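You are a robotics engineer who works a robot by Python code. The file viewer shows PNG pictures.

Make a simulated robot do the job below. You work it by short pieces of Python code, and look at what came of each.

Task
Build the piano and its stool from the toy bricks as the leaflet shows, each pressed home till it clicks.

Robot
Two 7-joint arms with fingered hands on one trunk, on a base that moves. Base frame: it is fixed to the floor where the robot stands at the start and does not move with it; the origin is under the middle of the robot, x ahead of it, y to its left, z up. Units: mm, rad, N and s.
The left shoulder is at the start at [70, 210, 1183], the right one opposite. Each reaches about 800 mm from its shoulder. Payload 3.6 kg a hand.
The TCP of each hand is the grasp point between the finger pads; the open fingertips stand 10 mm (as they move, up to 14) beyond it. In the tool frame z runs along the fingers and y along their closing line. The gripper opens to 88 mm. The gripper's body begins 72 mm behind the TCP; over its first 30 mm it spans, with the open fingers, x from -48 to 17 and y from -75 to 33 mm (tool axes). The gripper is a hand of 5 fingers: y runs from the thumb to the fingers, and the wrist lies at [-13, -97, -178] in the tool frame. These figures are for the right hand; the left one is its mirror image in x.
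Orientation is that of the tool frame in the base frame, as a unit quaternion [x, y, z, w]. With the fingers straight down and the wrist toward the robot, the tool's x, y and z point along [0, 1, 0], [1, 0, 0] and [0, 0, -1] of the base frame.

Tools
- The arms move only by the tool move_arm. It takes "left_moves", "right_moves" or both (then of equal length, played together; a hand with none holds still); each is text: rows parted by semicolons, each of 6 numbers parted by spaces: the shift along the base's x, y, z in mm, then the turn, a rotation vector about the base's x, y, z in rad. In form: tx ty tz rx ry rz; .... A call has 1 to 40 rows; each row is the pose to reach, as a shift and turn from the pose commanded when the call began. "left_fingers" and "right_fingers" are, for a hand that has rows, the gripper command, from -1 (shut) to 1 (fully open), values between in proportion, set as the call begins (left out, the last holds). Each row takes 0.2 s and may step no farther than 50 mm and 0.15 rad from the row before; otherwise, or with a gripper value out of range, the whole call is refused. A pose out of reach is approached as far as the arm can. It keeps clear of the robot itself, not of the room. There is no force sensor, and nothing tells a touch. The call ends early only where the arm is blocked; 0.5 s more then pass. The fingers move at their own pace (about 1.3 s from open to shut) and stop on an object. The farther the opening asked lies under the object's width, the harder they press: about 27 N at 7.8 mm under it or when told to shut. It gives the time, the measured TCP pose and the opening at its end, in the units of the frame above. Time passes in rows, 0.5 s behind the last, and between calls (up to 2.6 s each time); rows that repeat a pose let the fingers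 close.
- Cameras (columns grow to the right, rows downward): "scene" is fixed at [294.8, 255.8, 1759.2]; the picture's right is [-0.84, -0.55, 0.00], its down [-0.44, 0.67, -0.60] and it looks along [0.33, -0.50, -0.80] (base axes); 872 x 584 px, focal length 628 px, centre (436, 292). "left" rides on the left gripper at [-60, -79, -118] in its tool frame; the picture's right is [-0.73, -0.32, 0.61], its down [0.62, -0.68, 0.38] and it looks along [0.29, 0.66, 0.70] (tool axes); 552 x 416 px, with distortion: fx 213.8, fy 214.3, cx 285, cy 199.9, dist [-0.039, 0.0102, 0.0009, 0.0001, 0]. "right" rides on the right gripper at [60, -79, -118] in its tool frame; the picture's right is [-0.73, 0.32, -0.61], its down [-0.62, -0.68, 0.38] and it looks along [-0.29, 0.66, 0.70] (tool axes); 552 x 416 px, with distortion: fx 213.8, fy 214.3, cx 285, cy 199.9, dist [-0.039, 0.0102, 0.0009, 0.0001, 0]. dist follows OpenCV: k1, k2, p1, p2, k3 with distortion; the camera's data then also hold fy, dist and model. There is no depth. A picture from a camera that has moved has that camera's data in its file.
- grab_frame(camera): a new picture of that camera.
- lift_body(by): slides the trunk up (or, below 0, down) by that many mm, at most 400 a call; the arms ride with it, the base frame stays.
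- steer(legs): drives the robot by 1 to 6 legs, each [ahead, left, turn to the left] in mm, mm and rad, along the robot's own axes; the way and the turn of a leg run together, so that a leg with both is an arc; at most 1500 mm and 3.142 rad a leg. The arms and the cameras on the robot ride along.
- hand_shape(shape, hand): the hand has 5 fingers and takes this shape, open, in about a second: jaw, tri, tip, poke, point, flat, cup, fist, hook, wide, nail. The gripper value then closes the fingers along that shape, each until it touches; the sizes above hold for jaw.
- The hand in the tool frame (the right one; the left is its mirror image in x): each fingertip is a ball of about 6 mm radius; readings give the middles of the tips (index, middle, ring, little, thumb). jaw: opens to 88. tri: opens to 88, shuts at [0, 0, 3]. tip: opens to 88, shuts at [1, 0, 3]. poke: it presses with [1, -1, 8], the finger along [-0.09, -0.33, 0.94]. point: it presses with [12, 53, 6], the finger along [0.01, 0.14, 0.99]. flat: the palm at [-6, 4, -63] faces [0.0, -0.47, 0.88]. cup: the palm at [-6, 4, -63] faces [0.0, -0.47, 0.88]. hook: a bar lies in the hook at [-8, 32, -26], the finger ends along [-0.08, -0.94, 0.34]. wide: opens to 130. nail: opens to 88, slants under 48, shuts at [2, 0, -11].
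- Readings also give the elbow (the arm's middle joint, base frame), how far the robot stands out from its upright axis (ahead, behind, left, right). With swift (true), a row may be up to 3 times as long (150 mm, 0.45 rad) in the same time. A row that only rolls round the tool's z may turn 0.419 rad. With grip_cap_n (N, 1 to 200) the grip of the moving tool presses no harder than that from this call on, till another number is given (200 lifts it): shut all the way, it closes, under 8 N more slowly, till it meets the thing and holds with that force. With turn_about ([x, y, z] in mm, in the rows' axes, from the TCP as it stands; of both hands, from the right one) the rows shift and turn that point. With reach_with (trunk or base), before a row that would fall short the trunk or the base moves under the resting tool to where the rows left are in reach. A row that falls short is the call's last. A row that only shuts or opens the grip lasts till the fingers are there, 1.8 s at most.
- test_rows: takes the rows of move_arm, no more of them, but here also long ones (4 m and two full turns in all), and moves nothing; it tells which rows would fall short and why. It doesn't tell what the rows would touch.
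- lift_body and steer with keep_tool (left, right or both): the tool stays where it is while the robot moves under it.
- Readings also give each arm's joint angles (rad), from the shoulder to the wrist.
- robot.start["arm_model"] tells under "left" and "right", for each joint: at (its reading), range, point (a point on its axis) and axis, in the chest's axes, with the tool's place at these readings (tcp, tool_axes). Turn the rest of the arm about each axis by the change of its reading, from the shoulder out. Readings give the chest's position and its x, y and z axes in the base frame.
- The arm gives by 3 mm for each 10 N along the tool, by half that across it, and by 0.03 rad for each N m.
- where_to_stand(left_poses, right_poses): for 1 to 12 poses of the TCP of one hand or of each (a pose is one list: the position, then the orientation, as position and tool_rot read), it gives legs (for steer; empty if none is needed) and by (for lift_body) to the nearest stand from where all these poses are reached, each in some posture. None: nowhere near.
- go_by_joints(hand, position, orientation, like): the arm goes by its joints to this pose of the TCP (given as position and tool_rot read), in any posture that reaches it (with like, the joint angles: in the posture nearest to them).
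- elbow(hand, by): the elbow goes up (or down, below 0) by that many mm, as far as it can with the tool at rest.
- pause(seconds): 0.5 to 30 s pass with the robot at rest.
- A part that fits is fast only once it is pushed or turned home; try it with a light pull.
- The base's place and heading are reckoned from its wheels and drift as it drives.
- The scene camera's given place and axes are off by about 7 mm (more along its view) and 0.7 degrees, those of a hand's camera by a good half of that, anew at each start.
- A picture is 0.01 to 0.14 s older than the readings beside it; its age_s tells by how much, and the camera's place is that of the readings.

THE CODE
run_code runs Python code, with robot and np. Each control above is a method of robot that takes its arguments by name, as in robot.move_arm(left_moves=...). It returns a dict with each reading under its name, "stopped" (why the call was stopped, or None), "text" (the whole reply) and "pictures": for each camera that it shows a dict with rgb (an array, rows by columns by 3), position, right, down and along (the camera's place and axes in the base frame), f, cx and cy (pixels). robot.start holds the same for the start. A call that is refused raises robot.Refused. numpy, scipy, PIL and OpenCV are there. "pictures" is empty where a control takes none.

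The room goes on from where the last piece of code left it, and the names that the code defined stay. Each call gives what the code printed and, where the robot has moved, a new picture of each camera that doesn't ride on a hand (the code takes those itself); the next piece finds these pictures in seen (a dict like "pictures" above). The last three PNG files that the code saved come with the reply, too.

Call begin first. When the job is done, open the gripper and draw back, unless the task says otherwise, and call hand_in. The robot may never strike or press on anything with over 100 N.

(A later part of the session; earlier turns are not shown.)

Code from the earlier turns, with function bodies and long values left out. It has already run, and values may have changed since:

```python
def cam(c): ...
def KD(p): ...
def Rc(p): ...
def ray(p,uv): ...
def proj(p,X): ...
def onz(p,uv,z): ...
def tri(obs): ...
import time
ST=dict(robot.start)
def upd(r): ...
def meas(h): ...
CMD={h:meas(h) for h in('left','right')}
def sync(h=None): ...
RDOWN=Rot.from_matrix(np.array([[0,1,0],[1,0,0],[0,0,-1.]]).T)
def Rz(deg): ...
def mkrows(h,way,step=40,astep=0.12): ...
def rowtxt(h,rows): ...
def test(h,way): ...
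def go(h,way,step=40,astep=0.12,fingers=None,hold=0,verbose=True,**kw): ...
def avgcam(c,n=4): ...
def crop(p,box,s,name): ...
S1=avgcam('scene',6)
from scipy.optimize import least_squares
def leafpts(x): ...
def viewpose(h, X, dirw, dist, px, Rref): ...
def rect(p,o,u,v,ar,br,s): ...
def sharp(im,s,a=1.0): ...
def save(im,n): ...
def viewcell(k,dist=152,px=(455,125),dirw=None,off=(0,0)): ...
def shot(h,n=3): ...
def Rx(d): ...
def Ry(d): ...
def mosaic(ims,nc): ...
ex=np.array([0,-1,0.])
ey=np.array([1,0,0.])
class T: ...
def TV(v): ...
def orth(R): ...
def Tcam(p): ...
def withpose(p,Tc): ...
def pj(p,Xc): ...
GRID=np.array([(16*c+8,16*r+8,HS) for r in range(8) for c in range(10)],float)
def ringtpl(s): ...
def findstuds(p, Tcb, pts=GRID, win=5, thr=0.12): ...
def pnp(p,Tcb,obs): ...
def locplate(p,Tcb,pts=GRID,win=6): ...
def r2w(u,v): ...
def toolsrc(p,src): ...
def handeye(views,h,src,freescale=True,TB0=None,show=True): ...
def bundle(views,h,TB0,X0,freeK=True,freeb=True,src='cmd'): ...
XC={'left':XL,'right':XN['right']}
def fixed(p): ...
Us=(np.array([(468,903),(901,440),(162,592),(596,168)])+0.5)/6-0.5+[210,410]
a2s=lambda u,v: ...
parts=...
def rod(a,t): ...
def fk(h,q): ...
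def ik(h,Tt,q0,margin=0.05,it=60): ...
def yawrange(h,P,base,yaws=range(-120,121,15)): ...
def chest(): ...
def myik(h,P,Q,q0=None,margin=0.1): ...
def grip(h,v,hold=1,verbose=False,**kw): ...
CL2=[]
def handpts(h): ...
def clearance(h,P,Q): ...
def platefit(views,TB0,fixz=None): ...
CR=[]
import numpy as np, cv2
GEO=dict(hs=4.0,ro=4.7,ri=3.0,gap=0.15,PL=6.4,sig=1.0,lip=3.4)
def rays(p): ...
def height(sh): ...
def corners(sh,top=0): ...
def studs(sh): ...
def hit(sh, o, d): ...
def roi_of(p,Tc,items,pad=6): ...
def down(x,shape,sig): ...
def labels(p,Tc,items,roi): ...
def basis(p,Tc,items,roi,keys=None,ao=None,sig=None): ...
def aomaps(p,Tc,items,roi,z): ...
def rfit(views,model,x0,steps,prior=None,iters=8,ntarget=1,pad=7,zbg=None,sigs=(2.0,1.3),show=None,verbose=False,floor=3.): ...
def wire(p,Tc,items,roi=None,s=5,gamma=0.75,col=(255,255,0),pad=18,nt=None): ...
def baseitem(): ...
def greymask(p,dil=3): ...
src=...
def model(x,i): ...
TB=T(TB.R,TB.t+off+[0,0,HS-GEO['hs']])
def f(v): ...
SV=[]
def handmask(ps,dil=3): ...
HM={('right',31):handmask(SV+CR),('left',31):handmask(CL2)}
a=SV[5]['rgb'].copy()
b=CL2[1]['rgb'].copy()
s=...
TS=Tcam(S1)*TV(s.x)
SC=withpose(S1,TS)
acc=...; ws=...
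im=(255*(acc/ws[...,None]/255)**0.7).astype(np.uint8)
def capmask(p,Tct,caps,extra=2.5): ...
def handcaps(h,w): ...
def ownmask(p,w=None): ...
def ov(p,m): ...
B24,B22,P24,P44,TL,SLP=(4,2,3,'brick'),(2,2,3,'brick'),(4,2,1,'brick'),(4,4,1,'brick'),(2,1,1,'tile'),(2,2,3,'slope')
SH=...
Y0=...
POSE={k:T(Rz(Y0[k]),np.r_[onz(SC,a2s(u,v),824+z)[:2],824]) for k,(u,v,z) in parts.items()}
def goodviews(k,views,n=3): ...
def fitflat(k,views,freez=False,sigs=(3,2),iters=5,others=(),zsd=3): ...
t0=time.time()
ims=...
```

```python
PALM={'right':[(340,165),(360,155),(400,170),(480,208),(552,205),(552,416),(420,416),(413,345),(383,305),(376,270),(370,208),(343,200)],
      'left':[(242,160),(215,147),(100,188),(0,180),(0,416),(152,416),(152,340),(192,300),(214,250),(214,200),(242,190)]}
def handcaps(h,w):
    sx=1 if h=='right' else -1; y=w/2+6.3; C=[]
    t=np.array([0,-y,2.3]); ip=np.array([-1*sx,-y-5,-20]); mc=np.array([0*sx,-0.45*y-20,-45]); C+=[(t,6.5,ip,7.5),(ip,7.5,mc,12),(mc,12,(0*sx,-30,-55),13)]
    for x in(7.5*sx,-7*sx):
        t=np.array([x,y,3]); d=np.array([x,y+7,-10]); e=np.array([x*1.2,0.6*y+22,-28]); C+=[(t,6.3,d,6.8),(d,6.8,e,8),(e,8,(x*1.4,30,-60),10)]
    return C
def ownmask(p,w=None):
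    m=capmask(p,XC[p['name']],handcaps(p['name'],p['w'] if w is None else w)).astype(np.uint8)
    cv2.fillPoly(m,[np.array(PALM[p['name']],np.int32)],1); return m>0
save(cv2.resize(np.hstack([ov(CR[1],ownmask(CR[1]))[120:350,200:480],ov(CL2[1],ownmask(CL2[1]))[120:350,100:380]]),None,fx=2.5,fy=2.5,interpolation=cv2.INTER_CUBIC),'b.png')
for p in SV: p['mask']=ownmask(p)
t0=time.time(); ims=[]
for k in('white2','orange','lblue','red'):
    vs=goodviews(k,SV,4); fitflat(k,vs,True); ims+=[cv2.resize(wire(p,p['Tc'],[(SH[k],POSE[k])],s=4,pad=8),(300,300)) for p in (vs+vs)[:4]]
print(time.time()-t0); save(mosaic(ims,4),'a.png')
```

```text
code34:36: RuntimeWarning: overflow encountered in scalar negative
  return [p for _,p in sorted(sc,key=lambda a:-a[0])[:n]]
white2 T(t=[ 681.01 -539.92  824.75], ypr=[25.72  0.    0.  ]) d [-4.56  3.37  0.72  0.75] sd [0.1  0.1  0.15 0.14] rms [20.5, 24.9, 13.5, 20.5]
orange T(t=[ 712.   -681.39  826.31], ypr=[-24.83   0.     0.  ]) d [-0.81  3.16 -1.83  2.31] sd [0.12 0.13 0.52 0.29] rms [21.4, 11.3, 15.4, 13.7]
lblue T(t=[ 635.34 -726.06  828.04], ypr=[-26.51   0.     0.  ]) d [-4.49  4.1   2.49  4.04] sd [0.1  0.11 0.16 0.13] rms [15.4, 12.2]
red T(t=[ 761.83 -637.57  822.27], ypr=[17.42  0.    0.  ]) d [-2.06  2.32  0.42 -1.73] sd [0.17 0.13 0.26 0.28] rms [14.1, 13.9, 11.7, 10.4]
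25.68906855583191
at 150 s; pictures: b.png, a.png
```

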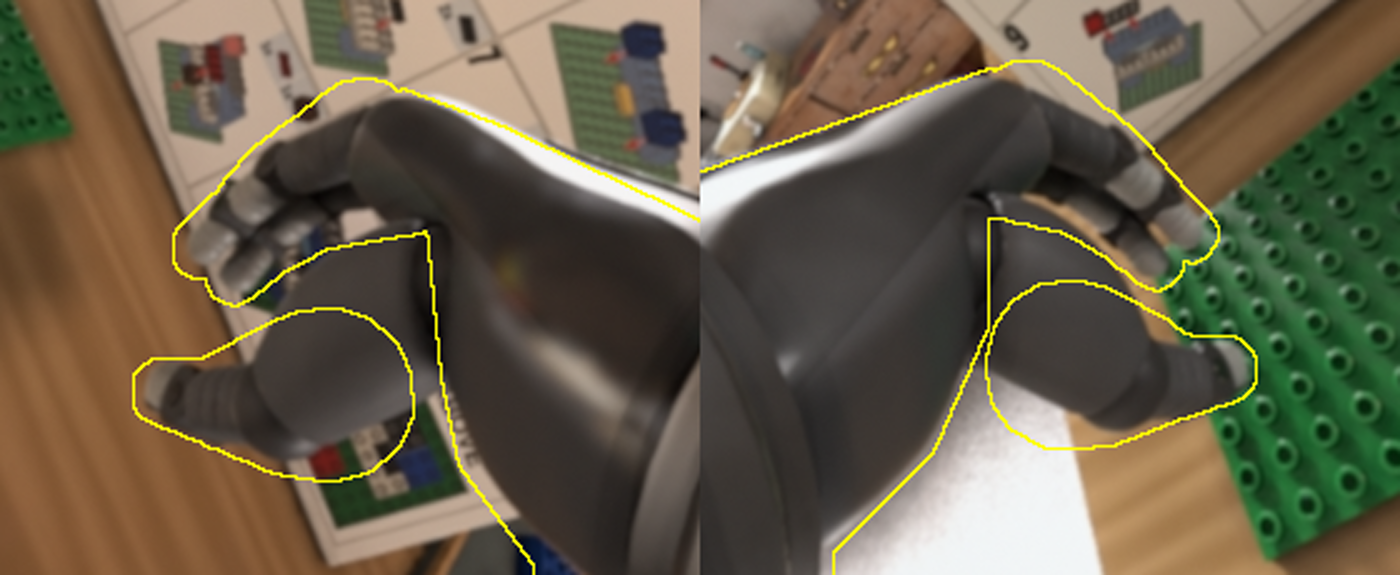

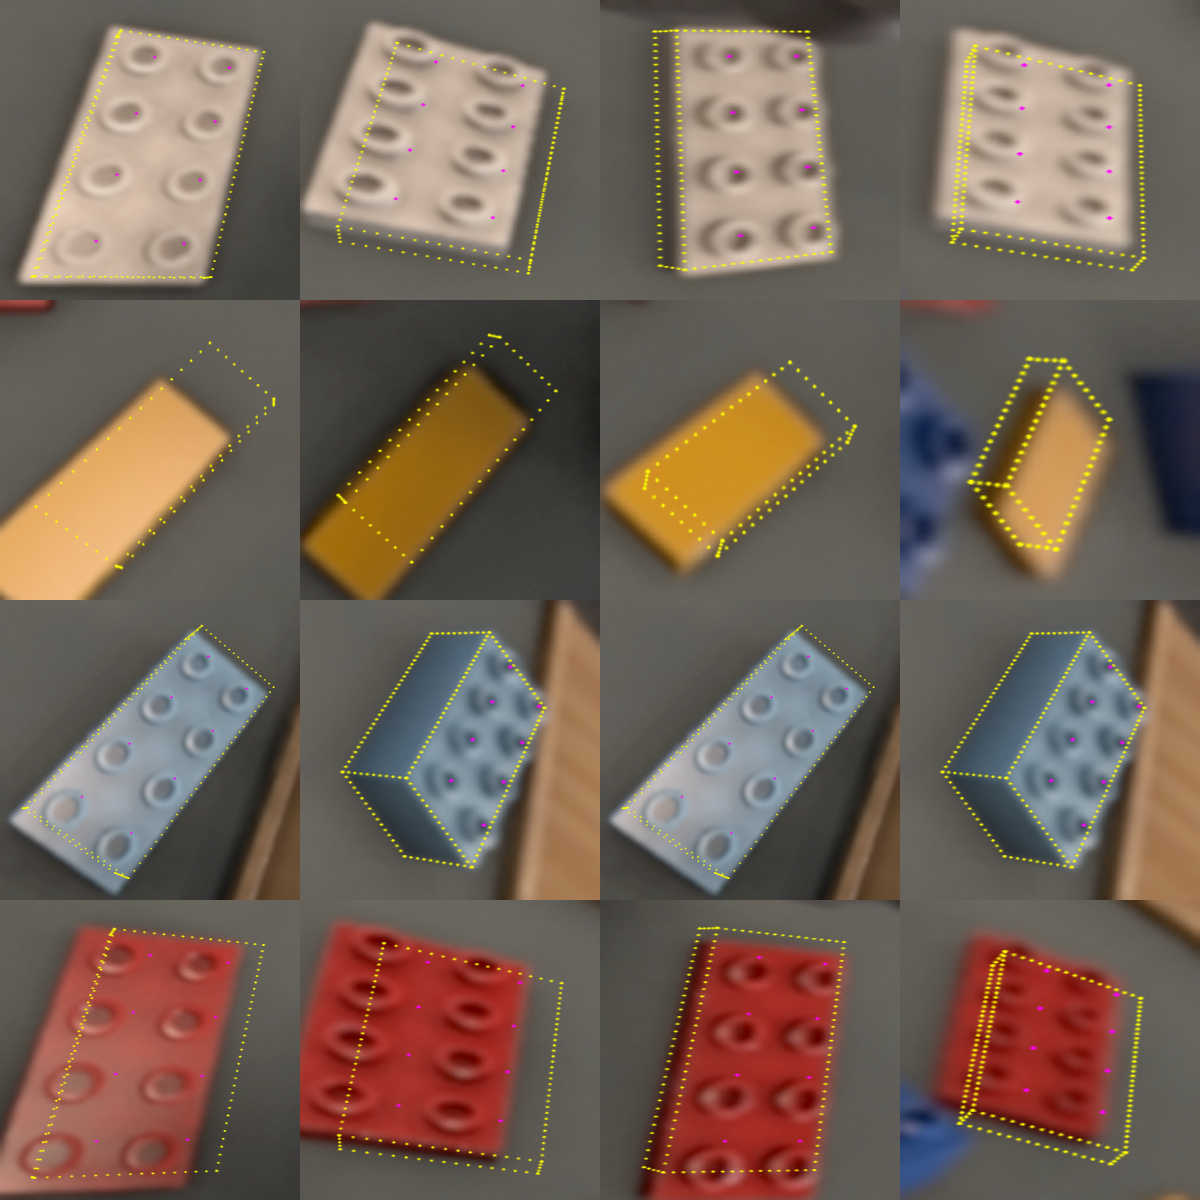

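```python
src=src.replace("def basis(p,Tc,items,roi,keys=None,ao=None,sig=None):","COARSE=[False]\ndef basis(p,Tc,items,roi,keys=None,ao=None,sig=None):")
src=src.replace("    if keys is None:\n","    if COARSE[0]:\n        k=L%16; L=np.where((k>=6)&(k<=9),L-k+1,L)\n    if keys is None:\n")
src=src.replace("        if l==0: Bs+=","        if COARSE[0]: Bs+=[b*u,b*v] if l==0 else []\n        elif l==0: Bs+=")
src=src.replace("H=np.zeros((n,n)); g=np.zeros(n); outs=[]; rms=[]","H=np.zeros((n,n)); g=np.zeros(n); outs=[]; rms=[]; COARSE[0]=bool(sg and sg>=2.5); steps=st0*(3 if COARSE[0] else 1); ep=int(2*sg) if sg else 0")
src=src.replace("steps=np.array(steps,float); n=len(x)","st0=np.array(steps,float); n=len(x)").replace("(3 if sg else 0)","ep").replace("if zbg is not None else None","if zbg is not None and not sg else None")
src=src.replace("s=max(floor,1.48*np.median(e[w0>0]))","s=max(floor*(4 if COARSE[0] else 1),1.48*np.median(e[w0>0]))").replace("(1.0 if sg else 1.2)","1.25")
open('rf.py','w').write(src); g0=dict(GEO); exec(src); GEO.update(g0)
PALM={'right':[(340,165),(360,155),(400,170),(480,208),(552,205),(552,416),(420,416),(413,345),(383,305),(330,280),(305,250),(315,228),(343,210)],
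      'left':[(242,160),(215,147),(100,188),(0,180),(0,416),(152,416),(152,340),(192,300),(250,275),(274,250),(262,220),(242,200)]}
def goodviews(k,views,n=3):
    sc=[]
    for p in views:
        Xc=(p['Tc'].inv()*POSE[k])(corners(SH[k])); uv=pj(p,Xc)
        if Xc[:,2].min()<20 or uv.min()<3 or uv[:,0].max()>548 or uv[:,1].max()>412: continue
        m=np.zeros((416,552),np.uint8); cv2.fillConvexPoly(m,cv2.convexHull(uv.astype(np.int32)),1)
        if (m&p['mask']).sum()>0.15*m.sum(): continue
        sc.append((int(m.sum()),p))
    return [p for _,p in sorted(sc,key=lambda a:-a[0])[:n]]
for p in SV: p['mask']=ownmask(p)
mp=dict(b24a=(468,900),b24b=(718,795),b24c=(368,152),b24d=(1260,411),b22a=(281,318),b22b=(551,728),b22c=(603,170),b22d=(942,523),grey1=(330,564),grey2=(947,815),white1=(184,846),white2=(746,553),blk=(539,354),red=(980,358),brown=(776,300),lblue=(1214,673),slope=(1155,880),orange=(1094,491),t1=(604,630),t2=(894,1009))
POSE={k:T(Rz(Y0[k]),[900-v/2.5,-240-u/2.5,829]) for k,(u,v) in mp.items()}
t0=time.time(); ims=[]
for k in('white2','orange','lblue','red'):
    vs=goodviews(k,SV,4); fitflat(k,vs,True,sigs=(4,3,3,1.5)); ims+=[cv2.resize(wire(p,p['Tc'],[(SH[k],POSE[k])],s=4,pad=8),(300,300)) for p in (vs+vs)[:4]]
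print(time.time()-t0); save(mosaic(ims,4),'a.png')
```

```text
white2 T(t=[ 678.64 -536.5   829.4 ], ypr=[25.32  0.    0.  ]) d [-0.16  1.9   0.32  0.4 ] sd [0.03 0.03 0.05 0.04] rms [16.1, 8.7, 6.2, 5.7]
orange T(t=[ 703.66 -677.11  830.83], ypr=[-24.7   0.    0. ]) d [ 0.06  0.49 -1.7   1.83] sd [0.02 0.03 0.09 0.1 ] rms [3.4, 13.9, 6.3, 5.7]
lblue T(t=[ 632.14 -723.58  830.24], ypr=[-26.67   0.     0.  ]) d [1.34 2.02 2.33 1.24] sd [0.06 0.08 0.13 0.16] rms [9.5, 13.4]
red T(t=[ 754.99 -632.33  830.92], ypr=[16.99  0.    0.  ]) d [-1.81 -0.33 -0.01  1.92] sd [0.05 0.04 0.08 0.06] rms [12.7, 4.7, 5.0, 6.7]
24.705880403518677
at 150 s; pictures: a.png
```

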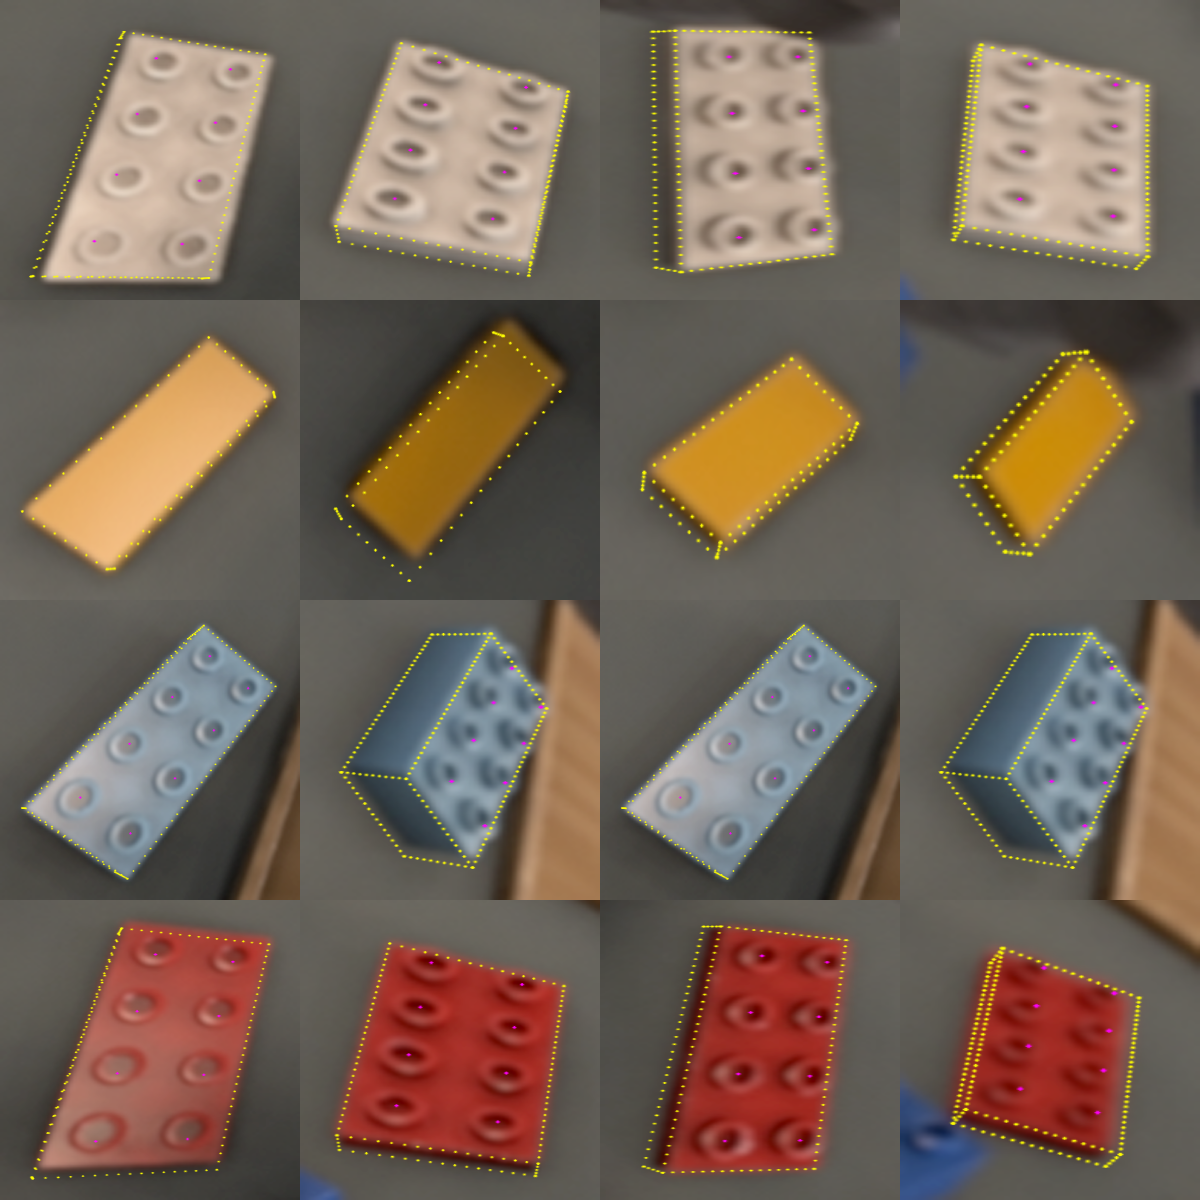

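```python
for i,p in enumerate(SV):
    tc=toolsrc(p,'cam'); print(i,p['cmd'][0],p['tcp']-p['cmd'][0],tc.t-p['cmd'][0],np.degrees((p['q']*p['cmd'][1].inv()).as_rotvec()),p['joints'],p['age_s'])
import io,contextlib
for k in('white2','orange','red'):
    P0=POSE[k]
    for p in goodviews(k,SV,5):
        POSE[k]=P0; print([q is p for q in SV].index(True),pj(p,p['Tc'].inv()(P0.t)).round(),end=' '); fitflat(k,[p],True,sigs=(2,),zsd=5)
    POSE[k]=P0
```

```text
0 [ 600. -380.  910.] [-1.  -1.6  0.6] [-1.54 -3.2   0.2 ] [-0.24  0.08 -0.16] [ 1.77  0.77 -2.2   2.19  0.67 -1.04  1.67] 0.034
1 [ 700. -440.  910.] [-1.1 -0.7 -1.1] [ 0.12 -2.99 -0.91] [-0.24  0.08 -0.16] [ 1.75  0.75 -2.15  1.77  0.91 -0.78  1.29] 0.043
2 [ 830. -450.  910.] [-0.4  0.2  0.8] [-1.57  0.41 -0.18] [ 0.    0.   -0.22] [ 1.59  0.43 -2.05  0.99  1.52 -0.59  0.53] 0.016
3 [ 800. -560.  910.] [ 0.8  0.6 -1.2] [-0.26 -0.93 -0.66] [ 0.  0. -0.] [ 1.59  0.67 -2.04  1.07  1.54 -0.57  0.43] 0.038
4 [ 790. -690.  910.] [-1.8 -1.7 -2.2] [-3.82 -2.14 -0.78] [0.18 0.15 0.1 ] [ 1.51  0.74 -1.93  0.77  1.78 -0.62  0.09] 0.044
5 [ 740. -790.  910.] [-1.3 -0.1 -2.6] [-1.34 -0.61 -2.96] [ 0.09  0.07 -0.04] [ 1.51  0.87 -1.95  0.69  1.86 -0.62  0.04] 0.033
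6 [ 660. -770.  910.] [-0.4 -1.1 -0.5] [-1.27 -1.97 -0.75] [ 0.    0.   -0.04] [ 1.71  1.21 -2.12  1.32  1.4  -0.58  0.52] 0.022
7 [ 600. -700.  910.] [ 0.5 -0.2 -0.7] [-2.83 -0.88 -1.39] [ 0.24 -0.1  -0.14] [ 1.76  1.44 -2.1   1.75  1.16 -0.65  0.61] 0.045
8 [ 560. -640.  910.] [-1.2 -1.2 -1.1] [-2.23 -0.6   1.36] [ 0.24 -0.1  -0.14] [ 1.73  1.54 -2.08  2.04  0.9  -0.77  0.88] 0.034
9 [ 620. -520.  910.] [-0.6  0.2 -0.7] [-1.06 -0.71 -0.12] [ 0.08  0.08 -0.16] [ 1.68  1.17 -2.06  2.03  0.81 -0.81  1.12] 0.04
10 [ 710. -590.  910.] [-0.2 -0.1 -0.3] [-1.36  0.43 -0.75] [ 0.24  0.08 -0.16] [ 1.71  1.   -2.1   1.54  1.25 -0.59  0.68] 0.029
10 [158. 264.] white2 T(t=[ 678.62 -538.37  830.64], ypr=[25.35  0.    0.  ]) d [-0.01 -1.87  0.03  1.24] sd [0.08 0.05 0.1  0.24] rms [7.9]
7 [103. 111.] white2 T(t=[ 678.55 -536.01  829.2 ], ypr=[25.36  0.    0.  ]) d [-0.08  0.49  0.04 -0.19] sd [0.1  0.08 0.07 0.13] rms [7.4]
1 [294. 333.] white2 T(t=[ 678.84 -535.46  830.54], ypr=[25.36  0.    0.  ]) d [0.21 1.03 0.04 1.14] sd [0.06 0.15 0.08 0.18] rms [5.4]
8 [186. 127.] white2 T(t=[ 678.1  -536.54  829.86], ypr=[25.2  0.   0. ]) d [-0.53 -0.05 -0.12  0.47] sd [0.22 0.06 0.1  0.23] rms [5.5]
5 [ 55. 286.] orange T(t=[ 703.57 -677.23  831.32], ypr=[-24.71   0.     0.  ]) d [-0.08 -0.13 -0.02  0.49] sd [0.02 0.04 0.1  0.17] rms [3.3]
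4 [173. 374.] orange T(t=[ 706.17 -677.36  829.96], ypr=[-25.49   0.     0.  ]) d [ 2.51 -0.25 -0.8  -0.87] sd [0.08 0.15 0.27 0.43] rms [3.4]
6 [141. 191.] orange T(t=[ 704.37 -677.26  831.3 ], ypr=[-24.72   0.     0.  ]) d [ 0.71 -0.15 -0.03  0.47] sd [0.21 0.06 0.26 0.36] rms [3.4]
10 [293. 314.] orange T(t=[ 704.51 -676.59  831.86], ypr=[-24.63   0.     0.  ]) d [0.85 0.51 0.07 1.03] sd [0.25 0.49 0.52 0.64] rms [3.5]
1 [376. 358.] orange T(t=[ 705.17 -677.42  828.42], ypr=[-25.14   0.     0.  ]) d [ 1.51 -0.31 -0.45 -2.4 ] sd [0.43 1.01 1.06 0.65] rms [7.7]
4 [149. 280.] red T(t=[ 757.18 -632.02  828.68], ypr=[17.01  0.    0.  ]) d [ 2.19  0.3   0.03 -2.24] sd [0.07 0.09 0.19 0.39] rms [8.7]
6 [109. 124.] red T(t=[ 754.4  -632.44  831.37], ypr=[16.98  0.    0.  ]) d [-0.59 -0.11 -0.01  0.45] sd [0.2  0.1  0.1  0.27] rms [4.5]
3 [269. 349.] red T(t=[ 755.08 -632.37  831.29], ypr=[17.13  0.    0.  ]) d [ 0.09 -0.04  0.14  0.37] sd [0.06 0.2  0.11 0.26] rms [4.7]
7 [226. 127.] red T(t=[ 759.82 -630.78  825.23], ypr=[17.49  0.    0.  ]) d [ 4.83  1.54  0.5  -5.69] sd [0.64 0.17 0.3  0.58] rms [4.8]
8 [271. 137.] red T(t=[ 757.54 -630.77  827.18], ypr=[17.26  0.    0.  ]) d [ 2.55  1.56  0.28 -3.73] sd [0.7  0.33 0.51 0.54] rms [6.0]
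at 150 s; pictures: none, as the robot has not moved
```

```python
ZT=830.3
for i in(0,1,4,5):
    p=SV[i]; d=0.5*((p['tcp']-p['cmd'][0])+(toolsrc(p,'cam').t-p['cmd'][0])); p['Tc']=T(t=d*0.8)*Tcam(fixed(p))
ims=[];t0=time.time()
for k in POSE:
    POSE[k]=T(POSE[k].R,np.r_[POSE[k].t[:2],ZT]); vs=goodviews(k,SV,3)
    fitflat(k,vs,False,sigs=(4,3,3,1.5),iters=4); p=vs[min(1,len(vs)-1)]
    ims.append(cv2.resize(wire(p,p['Tc'],[(SH[k],POSE[k])],s=4,pad=8,gamma=0.6),(280,250)))
print(time.time()-t0); save(mosaic(ims,5),'a.png')
```

```text
Traceback (most recent call last):
  File "code38", line 8, in <module>
    fitflat(k,vs,False,sigs=(4,3,3,1.5),iters=4); p=vs[min(1,len(vs)-1)]
    ~~~~~~~^^^^^^^^^^^^^^^^^^^^^^^^^^^^^^^^^^^^^
  File "code34", line 42, in fitflat
    x,sd,rms,outs=rfit(views,model,np.zeros(n),[.4,.4,.8,.4][:n],prior=(np.zeros(n),[10,10,20,zsd][:n]),sigs=sigs,iters=iters,zbg=P0.t[2])
                  ~~~~^^^^^^^^^^^^^^^^^^^^^^^^^^^^^^^^^^^^^^^^^^^^^^^^^^^^^^^^^^^^^^^^^^^^^^^^^^^^^^^^^^^^^^^^^^^^^^^^^^^^^^^^^^^^^^^^^^^^
  File "code34", line 40, in <lambda>
    model=lambda x,i:(views[i]['Tc'],[(SH[k],un(x))]+[(SH[o],POSE[o]) for o in others])
                      ~~~~~^^^
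IndexError: list index out of range
at 150 s; pictures: none, as the robot has not moved
```

```python
def goodviews(k,views,n=3):
    sc=[]
    for p in views:
        Xc=(p['Tc'].inv()*POSE[k])(corners(SH[k])); uv=pj(p,Xc)
        if Xc[:,2].min()<20 or np.abs(Xc[:,:2]/Xc[:,2:]).max()>1.9: continue
        m=np.zeros((416,552),np.uint8); hull=cv2.convexHull(uv.astype(np.int32)); cv2.fillConvexPoly(m,hull,1)
        a=int((m&~p['mask']).sum())
        if a<0.75*cv2.contourArea(hull): continue
        sc.append((a,p))
    return [p for _,p in sorted(sc,key=lambda a:-a[0])[:n]]
ims=[];t0=time.time()
for k in POSE:
    POSE[k]=T(POSE[k].R,np.r_[POSE[k].t[:2],ZT]); vs=goodviews(k,SV,3)
    if not vs: print('no view',k); continue
    fitflat(k,vs,False,sigs=(4,3,3,1.5),iters=4); p=vs[min(1,len(vs)-1)]
    ims.append(cv2.resize(wire(p,p['Tc'],[(SH[k],POSE[k])],s=4,pad=8,gamma=0.6),(280,250)))
print(time.time()-t0); save(mosaic(ims,5),'a.png')
```

```text
b24a T(t=[ 541.44 -428.11  830.3 ], ypr=[17.24  0.    0.  ]) d [ 1.44 -0.91 -0.76] sd [0.05 0.06 0.12] rms [7.4]
b24b T(t=[ 581.91 -526.54  830.3 ], ypr=[-44.85   0.     0.  ]) d [-0.09  0.66 -4.85] sd [0.05 0.05 0.1 ] rms [6.5, 6.4, 8.6]
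b24c T(t=[ 835.74 -386.71  830.3 ], ypr=[-74.3   0.    0. ]) d [-3.46  0.49 -0.3 ] sd [0.05 0.05 0.11] rms [6.5, 6.5, 10.5]
b24d T(t=[ 733.2  -741.81  830.3 ], ypr=[-66.33   0.     0.  ]) d [-2.4   2.19 -0.33] sd [0.06 0.07 0.14] rms [9.0, 10.3, 8.0]
b22a T(t=[ 770.19 -353.53  830.3 ], ypr=[-1.24  0.    0.  ]) d [-2.61 -1.13 -1.24] sd [0.05 0.05 0.15] rms [7.6, 7.2, 4.1]
b22b T(t=[ 607.13 -459.46  830.3 ], ypr=[-8.08  0.    0.  ]) d [-1.67  0.94 -2.08] sd [0.04 0.04 0.16] rms [6.8, 5.8, 9.2]
b22c T(t=[ 829.65 -480.7   830.3 ], ypr=[-24.44   0.     0.  ]) d [-2.35  0.5  -0.44] sd [0.12 0.11 0.34] rms [9.4, 9.9, 9.8]
b22d T(t=[ 690.16 -616.28  830.3 ], ypr=[-19.12   0.     0.  ]) d [-0.64  0.52 -0.12] sd [0.05 0.05 0.16] rms [7.6, 5.3, 7.0]
grey1 T(t=[ 673.7  -373.36  830.3 ], ypr=[27.58  0.    0.  ]) d [-0.7  -1.36  0.58] sd [0.03 0.03 0.06] rms [8.0, 5.7, 6.6]
grey2 T(t=[ 574.38 -618.44  830.3 ], ypr=[10.74  0.    0.  ]) d [ 0.38  0.36 -0.26] sd [0.04 0.03 0.06] rms [12.7, 8.9, 11.8]
white1 T(t=[ 561.3  -314.77  830.3 ], ypr=[-79.34   0.     0.  ]) d [-0.3  -1.17  0.66] sd [0.05 0.04 0.1 ] rms [11.8]
white2 T(t=[ 678.11 -536.77  830.3 ], ypr=[25.34  0.    0.  ]) d [-0.53 -0.27  0.02] sd [0.03 0.03 0.06] rms [14.5, 8.7, 6.2]
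blk T(t=[ 758.12 -455.86  830.3 ], ypr=[-26.59   0.     0.  ]) d [-0.28 -0.26 -0.59] sd [0.05 0.05 0.1 ] rms [7.5, 6.0, 5.2]
red T(t=[ 755.01 -632.69  830.3 ], ypr=[17.13  0.    0.  ]) d [ 0.02 -0.37  0.15] sd [0.04 0.04 0.08] rms [9.2, 5.3, 4.9]
brown T(t=[ 779.58 -550.01  830.3 ], ypr=[13.31  0.    0.  ]) d [-0.42  0.39 -2.69] sd [0.05 0.05 0.19] rms [6.1, 6.5, 3.9]
lblue T(t=[ 632.19 -723.43  830.3 ], ypr=[-26.57   0.     0.  ]) d [0.05 0.15 0.11] sd [0.06 0.06 0.13] rms [9.4, 13.2, 9.6]
slope T(t=[ 548.56 -700.1   830.3 ], ypr=[-109.36    0.      0.  ]) d [ 0.56  1.9  -2.36] sd [0.08 0.1  0.37] rms [3.9]
orange T(t=[ 702.52 -677.75  830.3 ], ypr=[-24.76   0.     0.  ]) d [-1.14 -0.64 -0.07] sd [0.02 0.02 0.09] rms [3.7, 11.6, 12.1]
t1 T(t=[ 648.07 -479.36  830.3 ], ypr=[5.76 0.   0.  ]) d [0.07 2.24 0.76] sd [0.11 0.09 0.28] rms [2.6, 1.9, 2.5]
t2 T(t=[ 496.34 -597.67  830.3 ], ypr=[-106.91    0.      0.  ]) d [-0.06 -0.07 -1.91] sd [0.05 0.12 0.23] rms [4.3]
97.34034657478333
at 150 s; pictures: a.png
```

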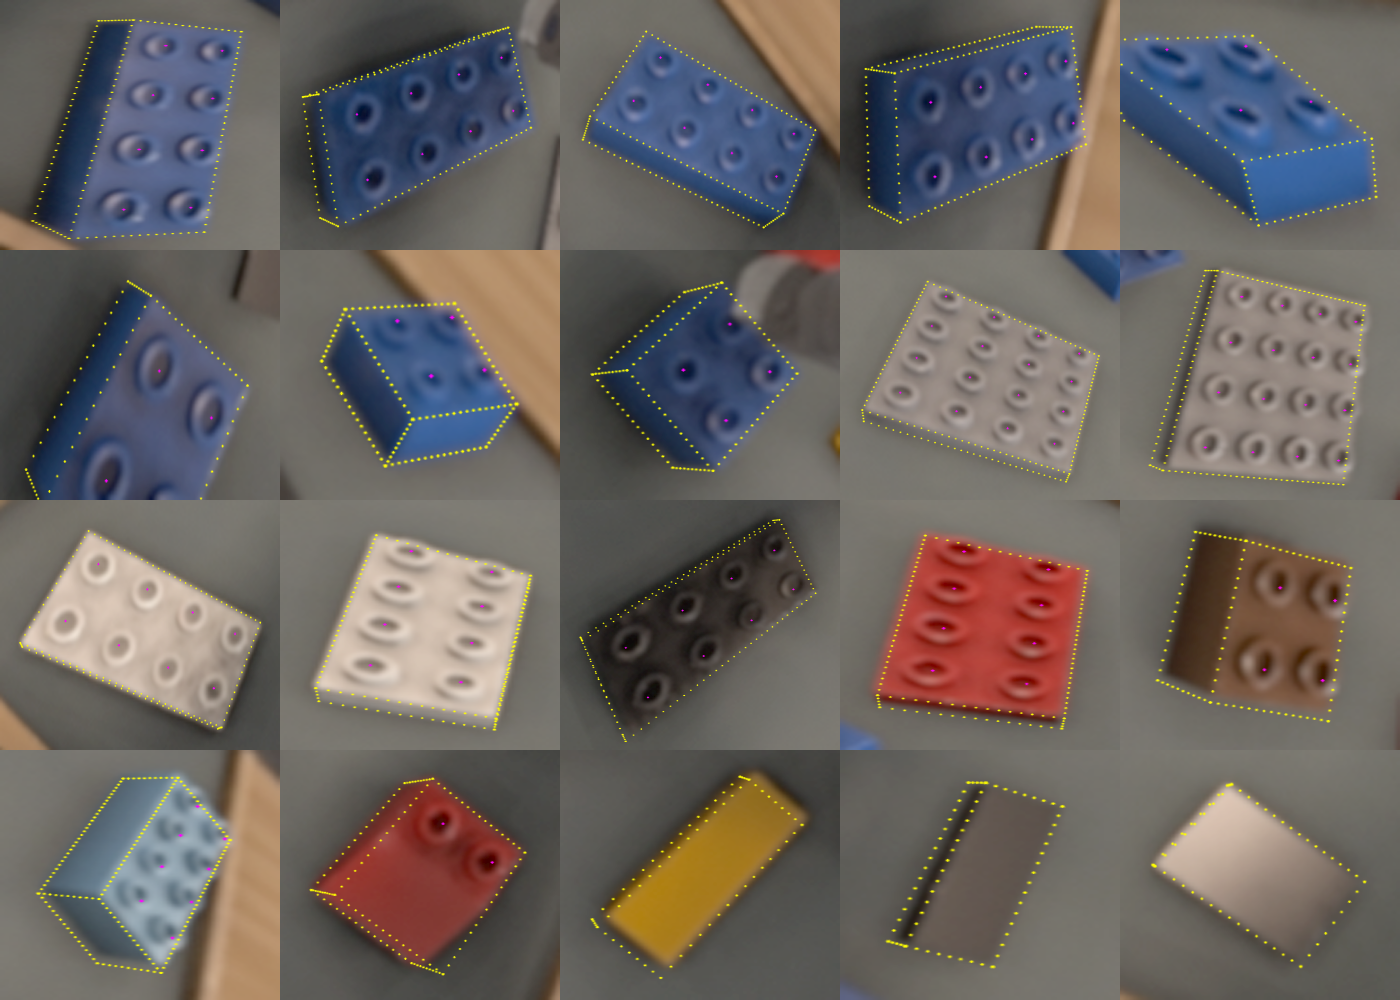

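```python
def gv(w): return float(np.clip((w+0.7)/44-1,-1,1))
def yaw(Tp): return Tp.q.as_euler('ZYX',degrees=True)[0]
def wrap(a,m=360): return (a+m/2)%m-m/2
def look(h,n=2,w=None):
    p=shot(h,n); p['Tc']=Tcam(fixed(p)); p['mask']=ownmask(p,w); return p
def goz(h,z,step=15,**kw): return go(h,[(np.r_[CMD[h][0][:2],z],None)],step=step,**kw)
def tyaw(h): return yaw(T(CMD[h][1]*RDOWN.inv()))
def gripyaw(k,near,axis='Y',sym=180): return near+wrap(yaw(POSE[k])+(90 if axis=='Y' else 0)-near,sym)
def hover(h,k,psi,dz,w,refit=True,sigs=(2.5,1.5),off=(0,0),quiet=False):
    P=POSE[k].t+Rz(psi).apply([off[1],off[0],dz]); Q=Rz(psi)*RDOWN
    zc=max(CMD[h][0][2],P[2]); way=[(np.r_[CMD[h][0][:2],zc],None),(np.r_[P[:2],zc],Q),(P,Q)]
    t=test(h,way+[(P-[0,0,dz-9],Q)])
    if not t.startswith('every'): print(t[:400]); raise RuntimeError('reach')
    go(h,way,fingers=gv(w),hold=2,verbose=not quiet); p=look(h)
    if refit: fitflat(k,[p],sigs=sigs)
    return p
k='b24b'; psi=gripyaw(k,20); print(psi)
p=hover('right',k,psi,50,48); i1=wire(p,p['Tc'],[(SH[k],POSE[k])],s=4,pad=30)
psi=gripyaw(k,20)
go('right',[(POSE[k].t+[0,0,50],Rz(psi)*RDOWN),(POSE[k].t+[0,0,13],None)],step=12,hold=1)
p=look('right'); i2=wire(p,p['Tc'],[(SH[k],POSE[k])],s=4,pad=30); save(mosaic([i1,i2],2),'a.png')
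```

```text
45.145895002317104
right at [ 582.1 -526.6  881. ] err [ 0.19 -0.06  0.7 ] rot err [ 0.03  0.36 -0.07] w 47.1 t 153.0
b24b T(t=[ 583.21 -526.67  830.3 ], ypr=[-45.61   0.     0.  ]) d [ 1.3  -0.12 -0.76] sd [0.13 0.12 0.25] rms [5.5]
right at [ 582.8 -527.   842.7] err [-0.41 -0.33 -0.6 ] rot err [ 0.36 -0.03  0.18] w 47.1 t 154.5
at 154 s; pictures: scene, a.png
```

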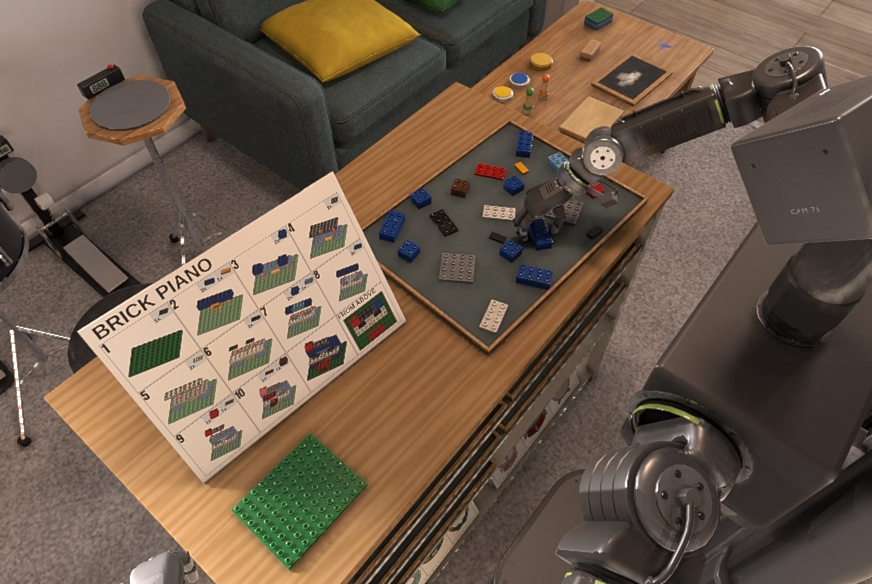

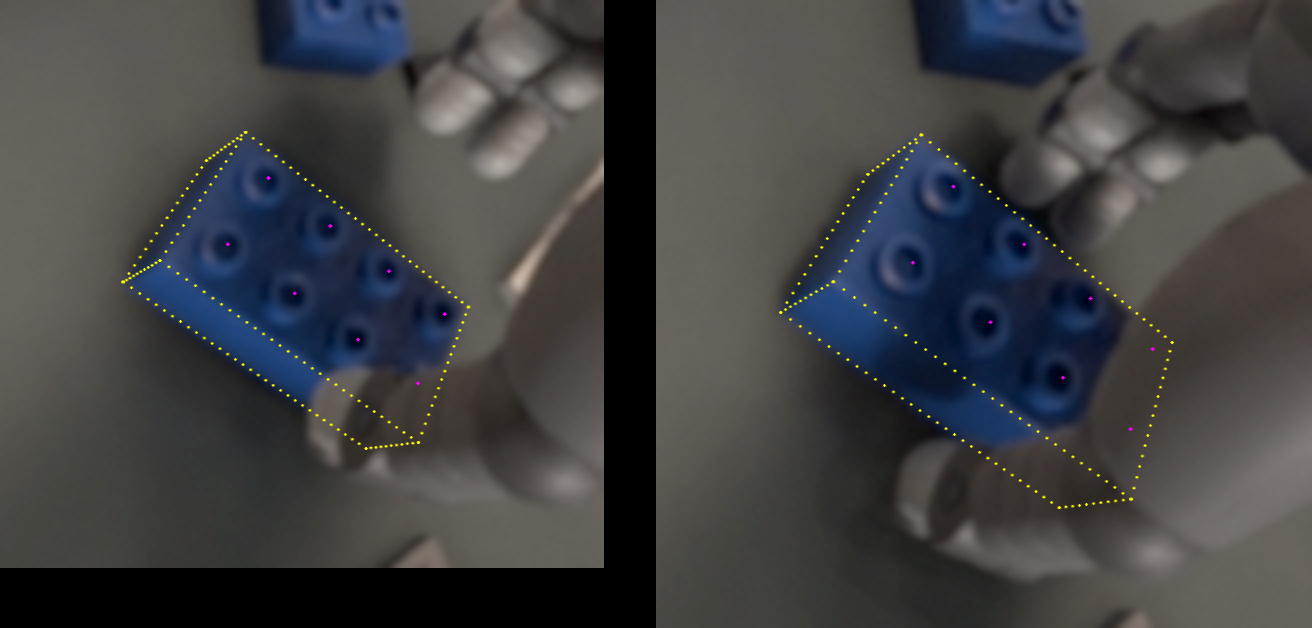

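```python
def tool(h): return T(CMD[h][1],CMD[h][0])
def fithand(k,p,G0,sd=(3,1.5,2,3,3,2),sigs=(2.5,1.5),extra=(),iters=6,verbose=True):
    # G: part pose in tool frame; parameters are in the part's frame about its middle
    C=T(t=[0,0,height(SH[k])/2]); un=lambda x:G0*C*TV(x)*C.inv()
    views=[p]+list(extra); Tt=toolsrc(p,'cmd')
    model=lambda x,i:(views[i]['Tc'],[(SH[k],Tt*un(x))])
    x,s,rms,outs=rfit(views,model,np.zeros(6),[.4,.4,.4,1,1,.8],prior=(np.zeros(6),sd),sigs=sigs,iters=iters)
    if verbose: print('in hand d',x,'sd',s,'rms',rms)
    return un(x),outs
G0=tool('right').inv()*POSE[k]
grip('right',-1,hold=3,grip_cap_n=15,verbose=True); print(ST['right_fingertips'])
p1=look('right',w=31); G1,o1=fithand(k,p1,G0)
goz('right',900,hold=1); print(ST['right_fingertips'])
p2=look('right',w=31); G2,o2=fithand(k,p2,G0)
save(mosaic([wire(p1,p1['Tc'],[(SH[k],toolsrc(p1,'cmd')*G1)],s=4,pad=20),wire(p2,p2['Tc'],[(SH[k],tool('right')*G2)],s=4,pad=20)],2),'a.png')
save(cv2.resize(o2[0],None,fx=3,fy=3),'b.png')
```

```text
right at [ 582.9 -526.9  843. ] err [-0.31 -0.23 -0.3 ] rot err [ 0.47 -0.07  0.18] w 15.6 t 156.6
[[7.6, 12.6, 3.6], [-7.4, 13.9, 3.3], [-20.3, -5.7, -49.2], [-29.8, -7.6, -54.6], [-0.7, -18.6, 3.2]]
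in hand d [ 0.14 -4.07  1.81 -1.51  8.88  2.12] sd [0.32 0.47 0.76 0.68 0.79 0.54] rms [9.0]
right at [ 582.7 -526.3  898.8] err [-0.51  0.37 -1.2 ] rot err [ 0.11 -0.04  0.18] w 14.9 t 157.9
[[7.6, 12.6, 3.6], [-7.4, 13.9, 3.3], [-21.0, -4.4, -54.0], [-30.9, -4.6, -59.1], [-0.7, -18.6, 3.2]]
in hand d [ 0.71 -4.09  2.88 -1.41  8.63  2.68] sd [0.39 0.42 0.65 0.59 0.86 0.6 ] rms [10.6]
at 158 s; pictures: scene, a.png, b.png
```

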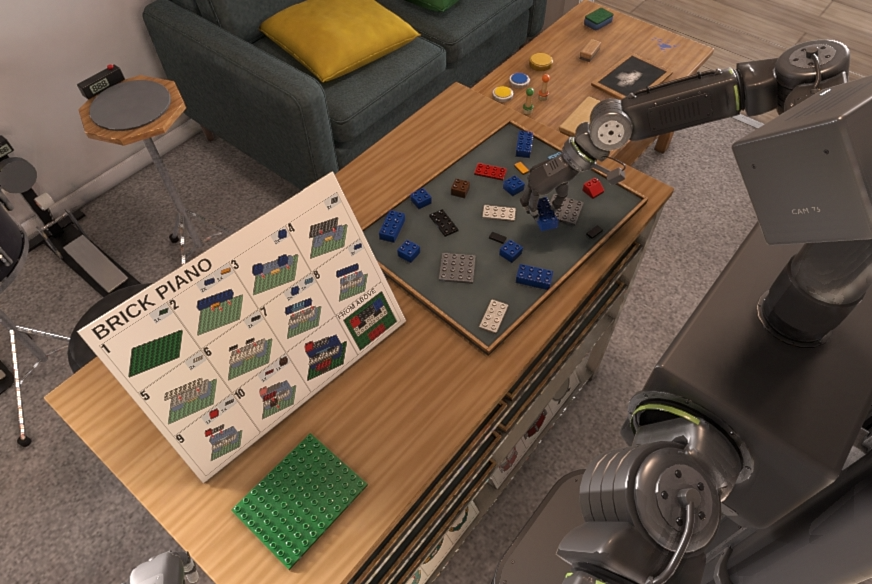

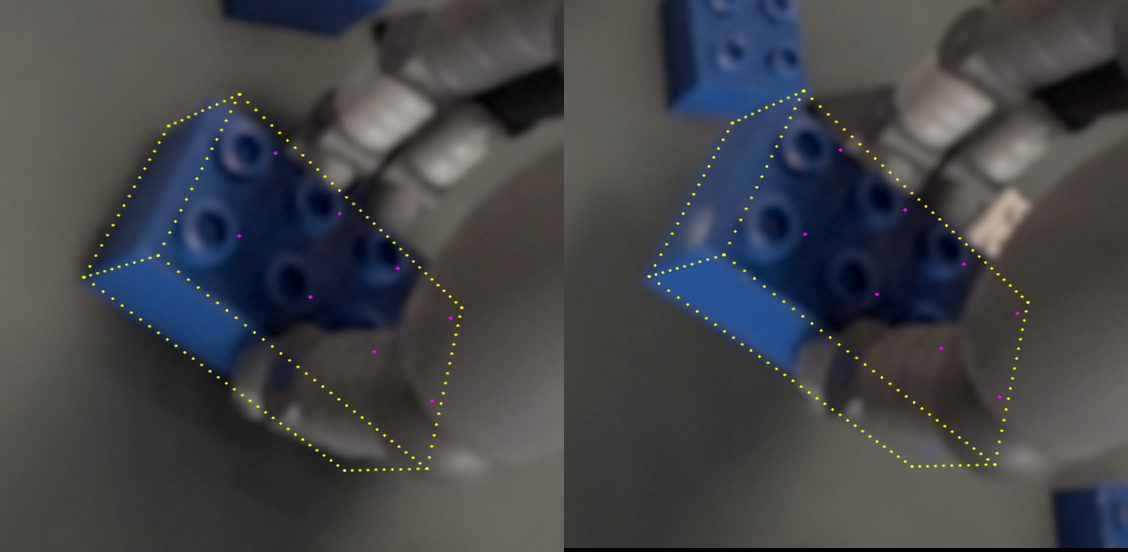

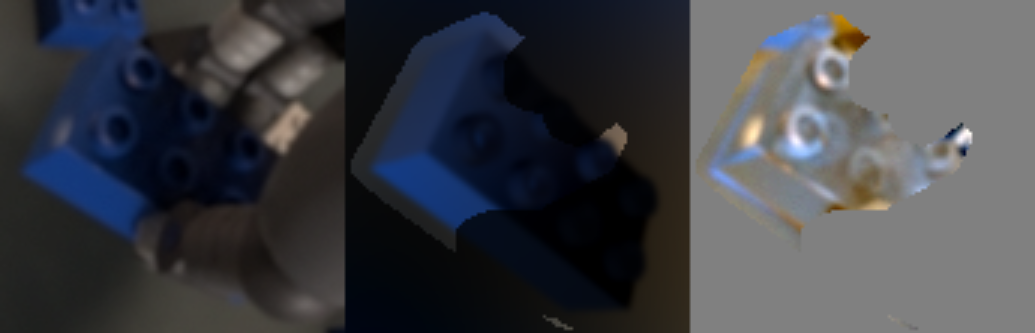

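```python
S=avgcam('scene',4); i1=np.array(crop(S,(500,150,600,250),7,'a.png'))
p=look('right',3,w=20); roi=(220,170,370,320)
im=wire(p,p['Tc'],[],roi=roi,s=5,gamma=0.6)
for t in p['tips'][[0,1,4]]:
    u=(pj(p,XC['right'].inv()(t))-roi[:2]+.5)*5; cv2.circle(im,(int(u[0]),int(u[1])),int(5*6*214/XC['right'].inv()(t)[2]),(0,255,0),1)
save(mosaic([i1,im],2),'a.png'); print(ST['text'])
```

```text
clock: 157.9
left_position: [599.5, 300.4, 1009.0]
left_tool_rot: [0.867, 0.498, -0.002, -0.001]
left_grip_width: 29.9
left_shape: tri
left_fingertips: [[-7.3, 21.4, 3.2], [6.2, 20.0, 3.3], [20.6, -5.9, -46.7], [31.9, -6.5, -51.5], [0.4, -22.5, 2.7]]
left_joint angles: [2.002, 1.803, -1.897, 1.611, 1.862, -1.145, -0.668]
left_elbow: [235.0, 312.2, 1164.7]
right_position: [582.7, -526.3, 898.8]
right_tool_rot: [0.386, 0.922, 0.001, 0.0]
right_grip_width: 14.9
right_shape: tri
right_fingertips: [[7.6, 12.6, 3.6], [-7.4, 13.9, 3.3], [-21.0, -4.4, -54.0], [-30.9, -4.6, -59.1], [-0.7, -18.6, 3.2]]
right_joint angles: [1.698, 1.283, -2.087, 1.897, 1.77, -0.571, -0.459]
right_elbow: [273.8, -712.0, 1190.2]
right joints allow a turn about the tool's z of: [0.0, -1.745]
trunk travel left (down, up): [-726.0, 214.0]
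robot x, y, heading: [146.7, -195.3, -0.11]
stands out: [523.0, 267.0, 649.0, 567.0]
chest position: [147.0, -197.3, 1189.6]
chest axes: [[0.9942, -0.1078, -0.0015], [0.1078, 0.9942, -0.0005], [0.0015, 0.0004, 1.0]]
at 158 s; pictures: a.png
```

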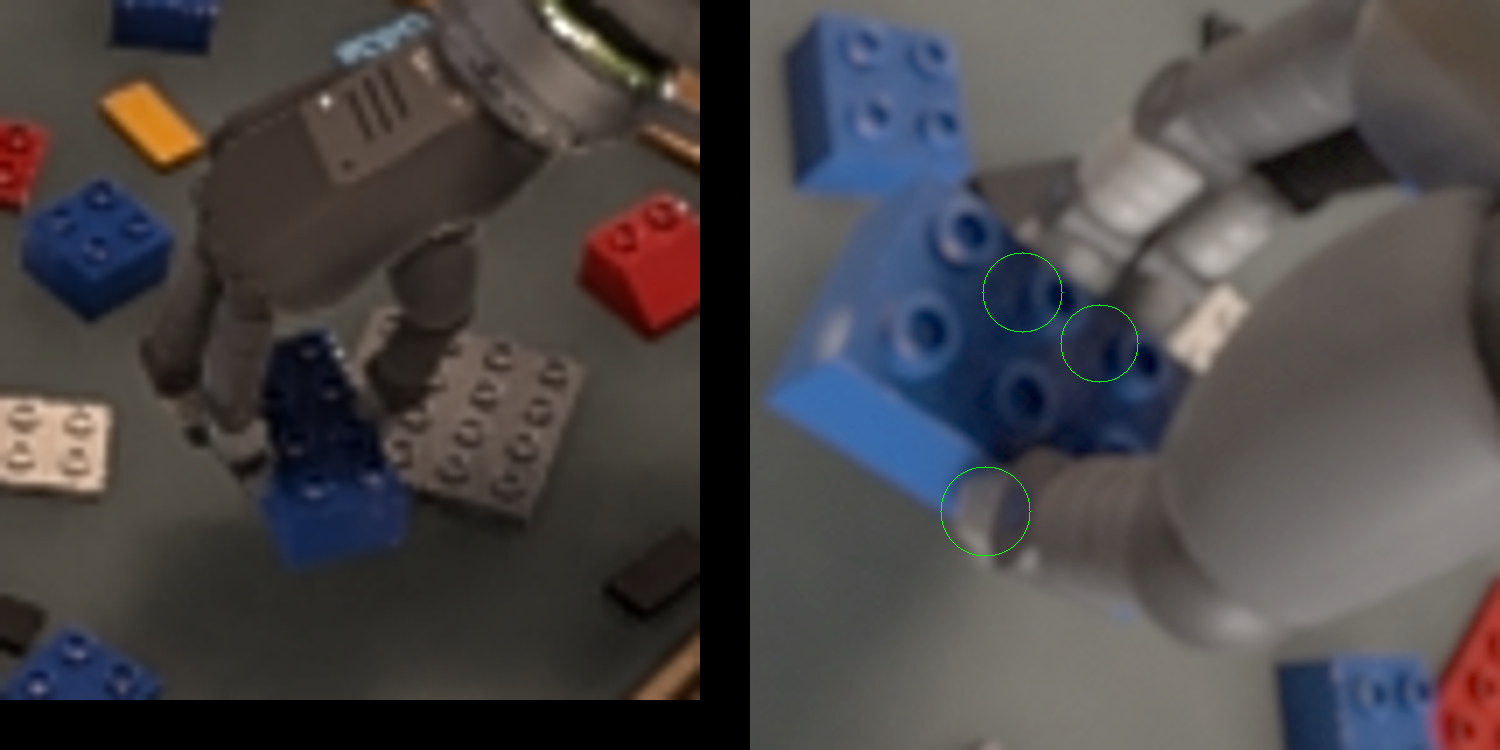

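```python
Tt=tool('right'); print(G0, G0(studs(B24)))
U=(np.array([(215,235),(172,330),(307,297),(278,402),(385,357),(18,400),(85,362)])+.5)/5-.5+[220,170]
Xt=np.array([(24,8,-11),(24,-8,-11),(8,8,-11),(8,-8,-11),(-8,8,-11),(32,-16,13),(32,-16,-6.2)],float); Xp=G0.inv()(Xt)
s=least_squares(lambda v:(pj(p,XC['right'].inv()((G0*TV(v))(Xp)))-U).ravel(),np.zeros(6)); print(s.x,s.fun)
Gp=G0*TV(s.x); S['Tc']=TS
G3,o=fithand(k,p,Gp,sd=(3,3,3,5,5,5),sigs=(1.5,))
print(G3(corners(B24)))
save(mosaic([wire(p,p['Tc'],[(SH[k],Tt*G3)],s=5,pad=20,gamma=.6),wire(S,TS,[(SH[k],Tt*G3)],s=9,pad=15,gamma=.6)],2),'a.png')
```

```text
T(t=[ 0.  0. 13.], ypr=[180.   0. 180.]) [[ 24.  -8. -11.]
 [ 24.   8. -11.]
 [  8.  -8. -11.]
 [  8.   8. -11.]
 [ -8.  -8. -11.]
 [ -8.   8. -11.]
 [-24.  -8. -11.]
 [-24.   8. -11.]]
[ 2.63  1.42 -6.45 -1.99  0.04  3.92] [ 0.55  0.17  1.03  0.44 -0.27  0.32 -0.97 -1.24  0.5  -0.03 -0.29  0.18 -0.51  0.16]
in hand d [-1.12 -2.76  4.02 -2.52  1.7  -0.77] sd [0.35 0.34 0.58 0.55 0.83 0.48] rms [11.2]
[[ 29.47 -19.18  13.09]
 [-34.11 -15.8   15.04]
 [-32.35  15.76  17.54]
 [ 31.23  12.37  15.58]
 [ 28.97 -17.64  -6.04]
 [-34.61 -14.26  -4.09]
 [-32.86  17.3   -1.6 ]
 [ 30.72  13.91  -3.55]]
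at 158 s; pictures: a.png
```

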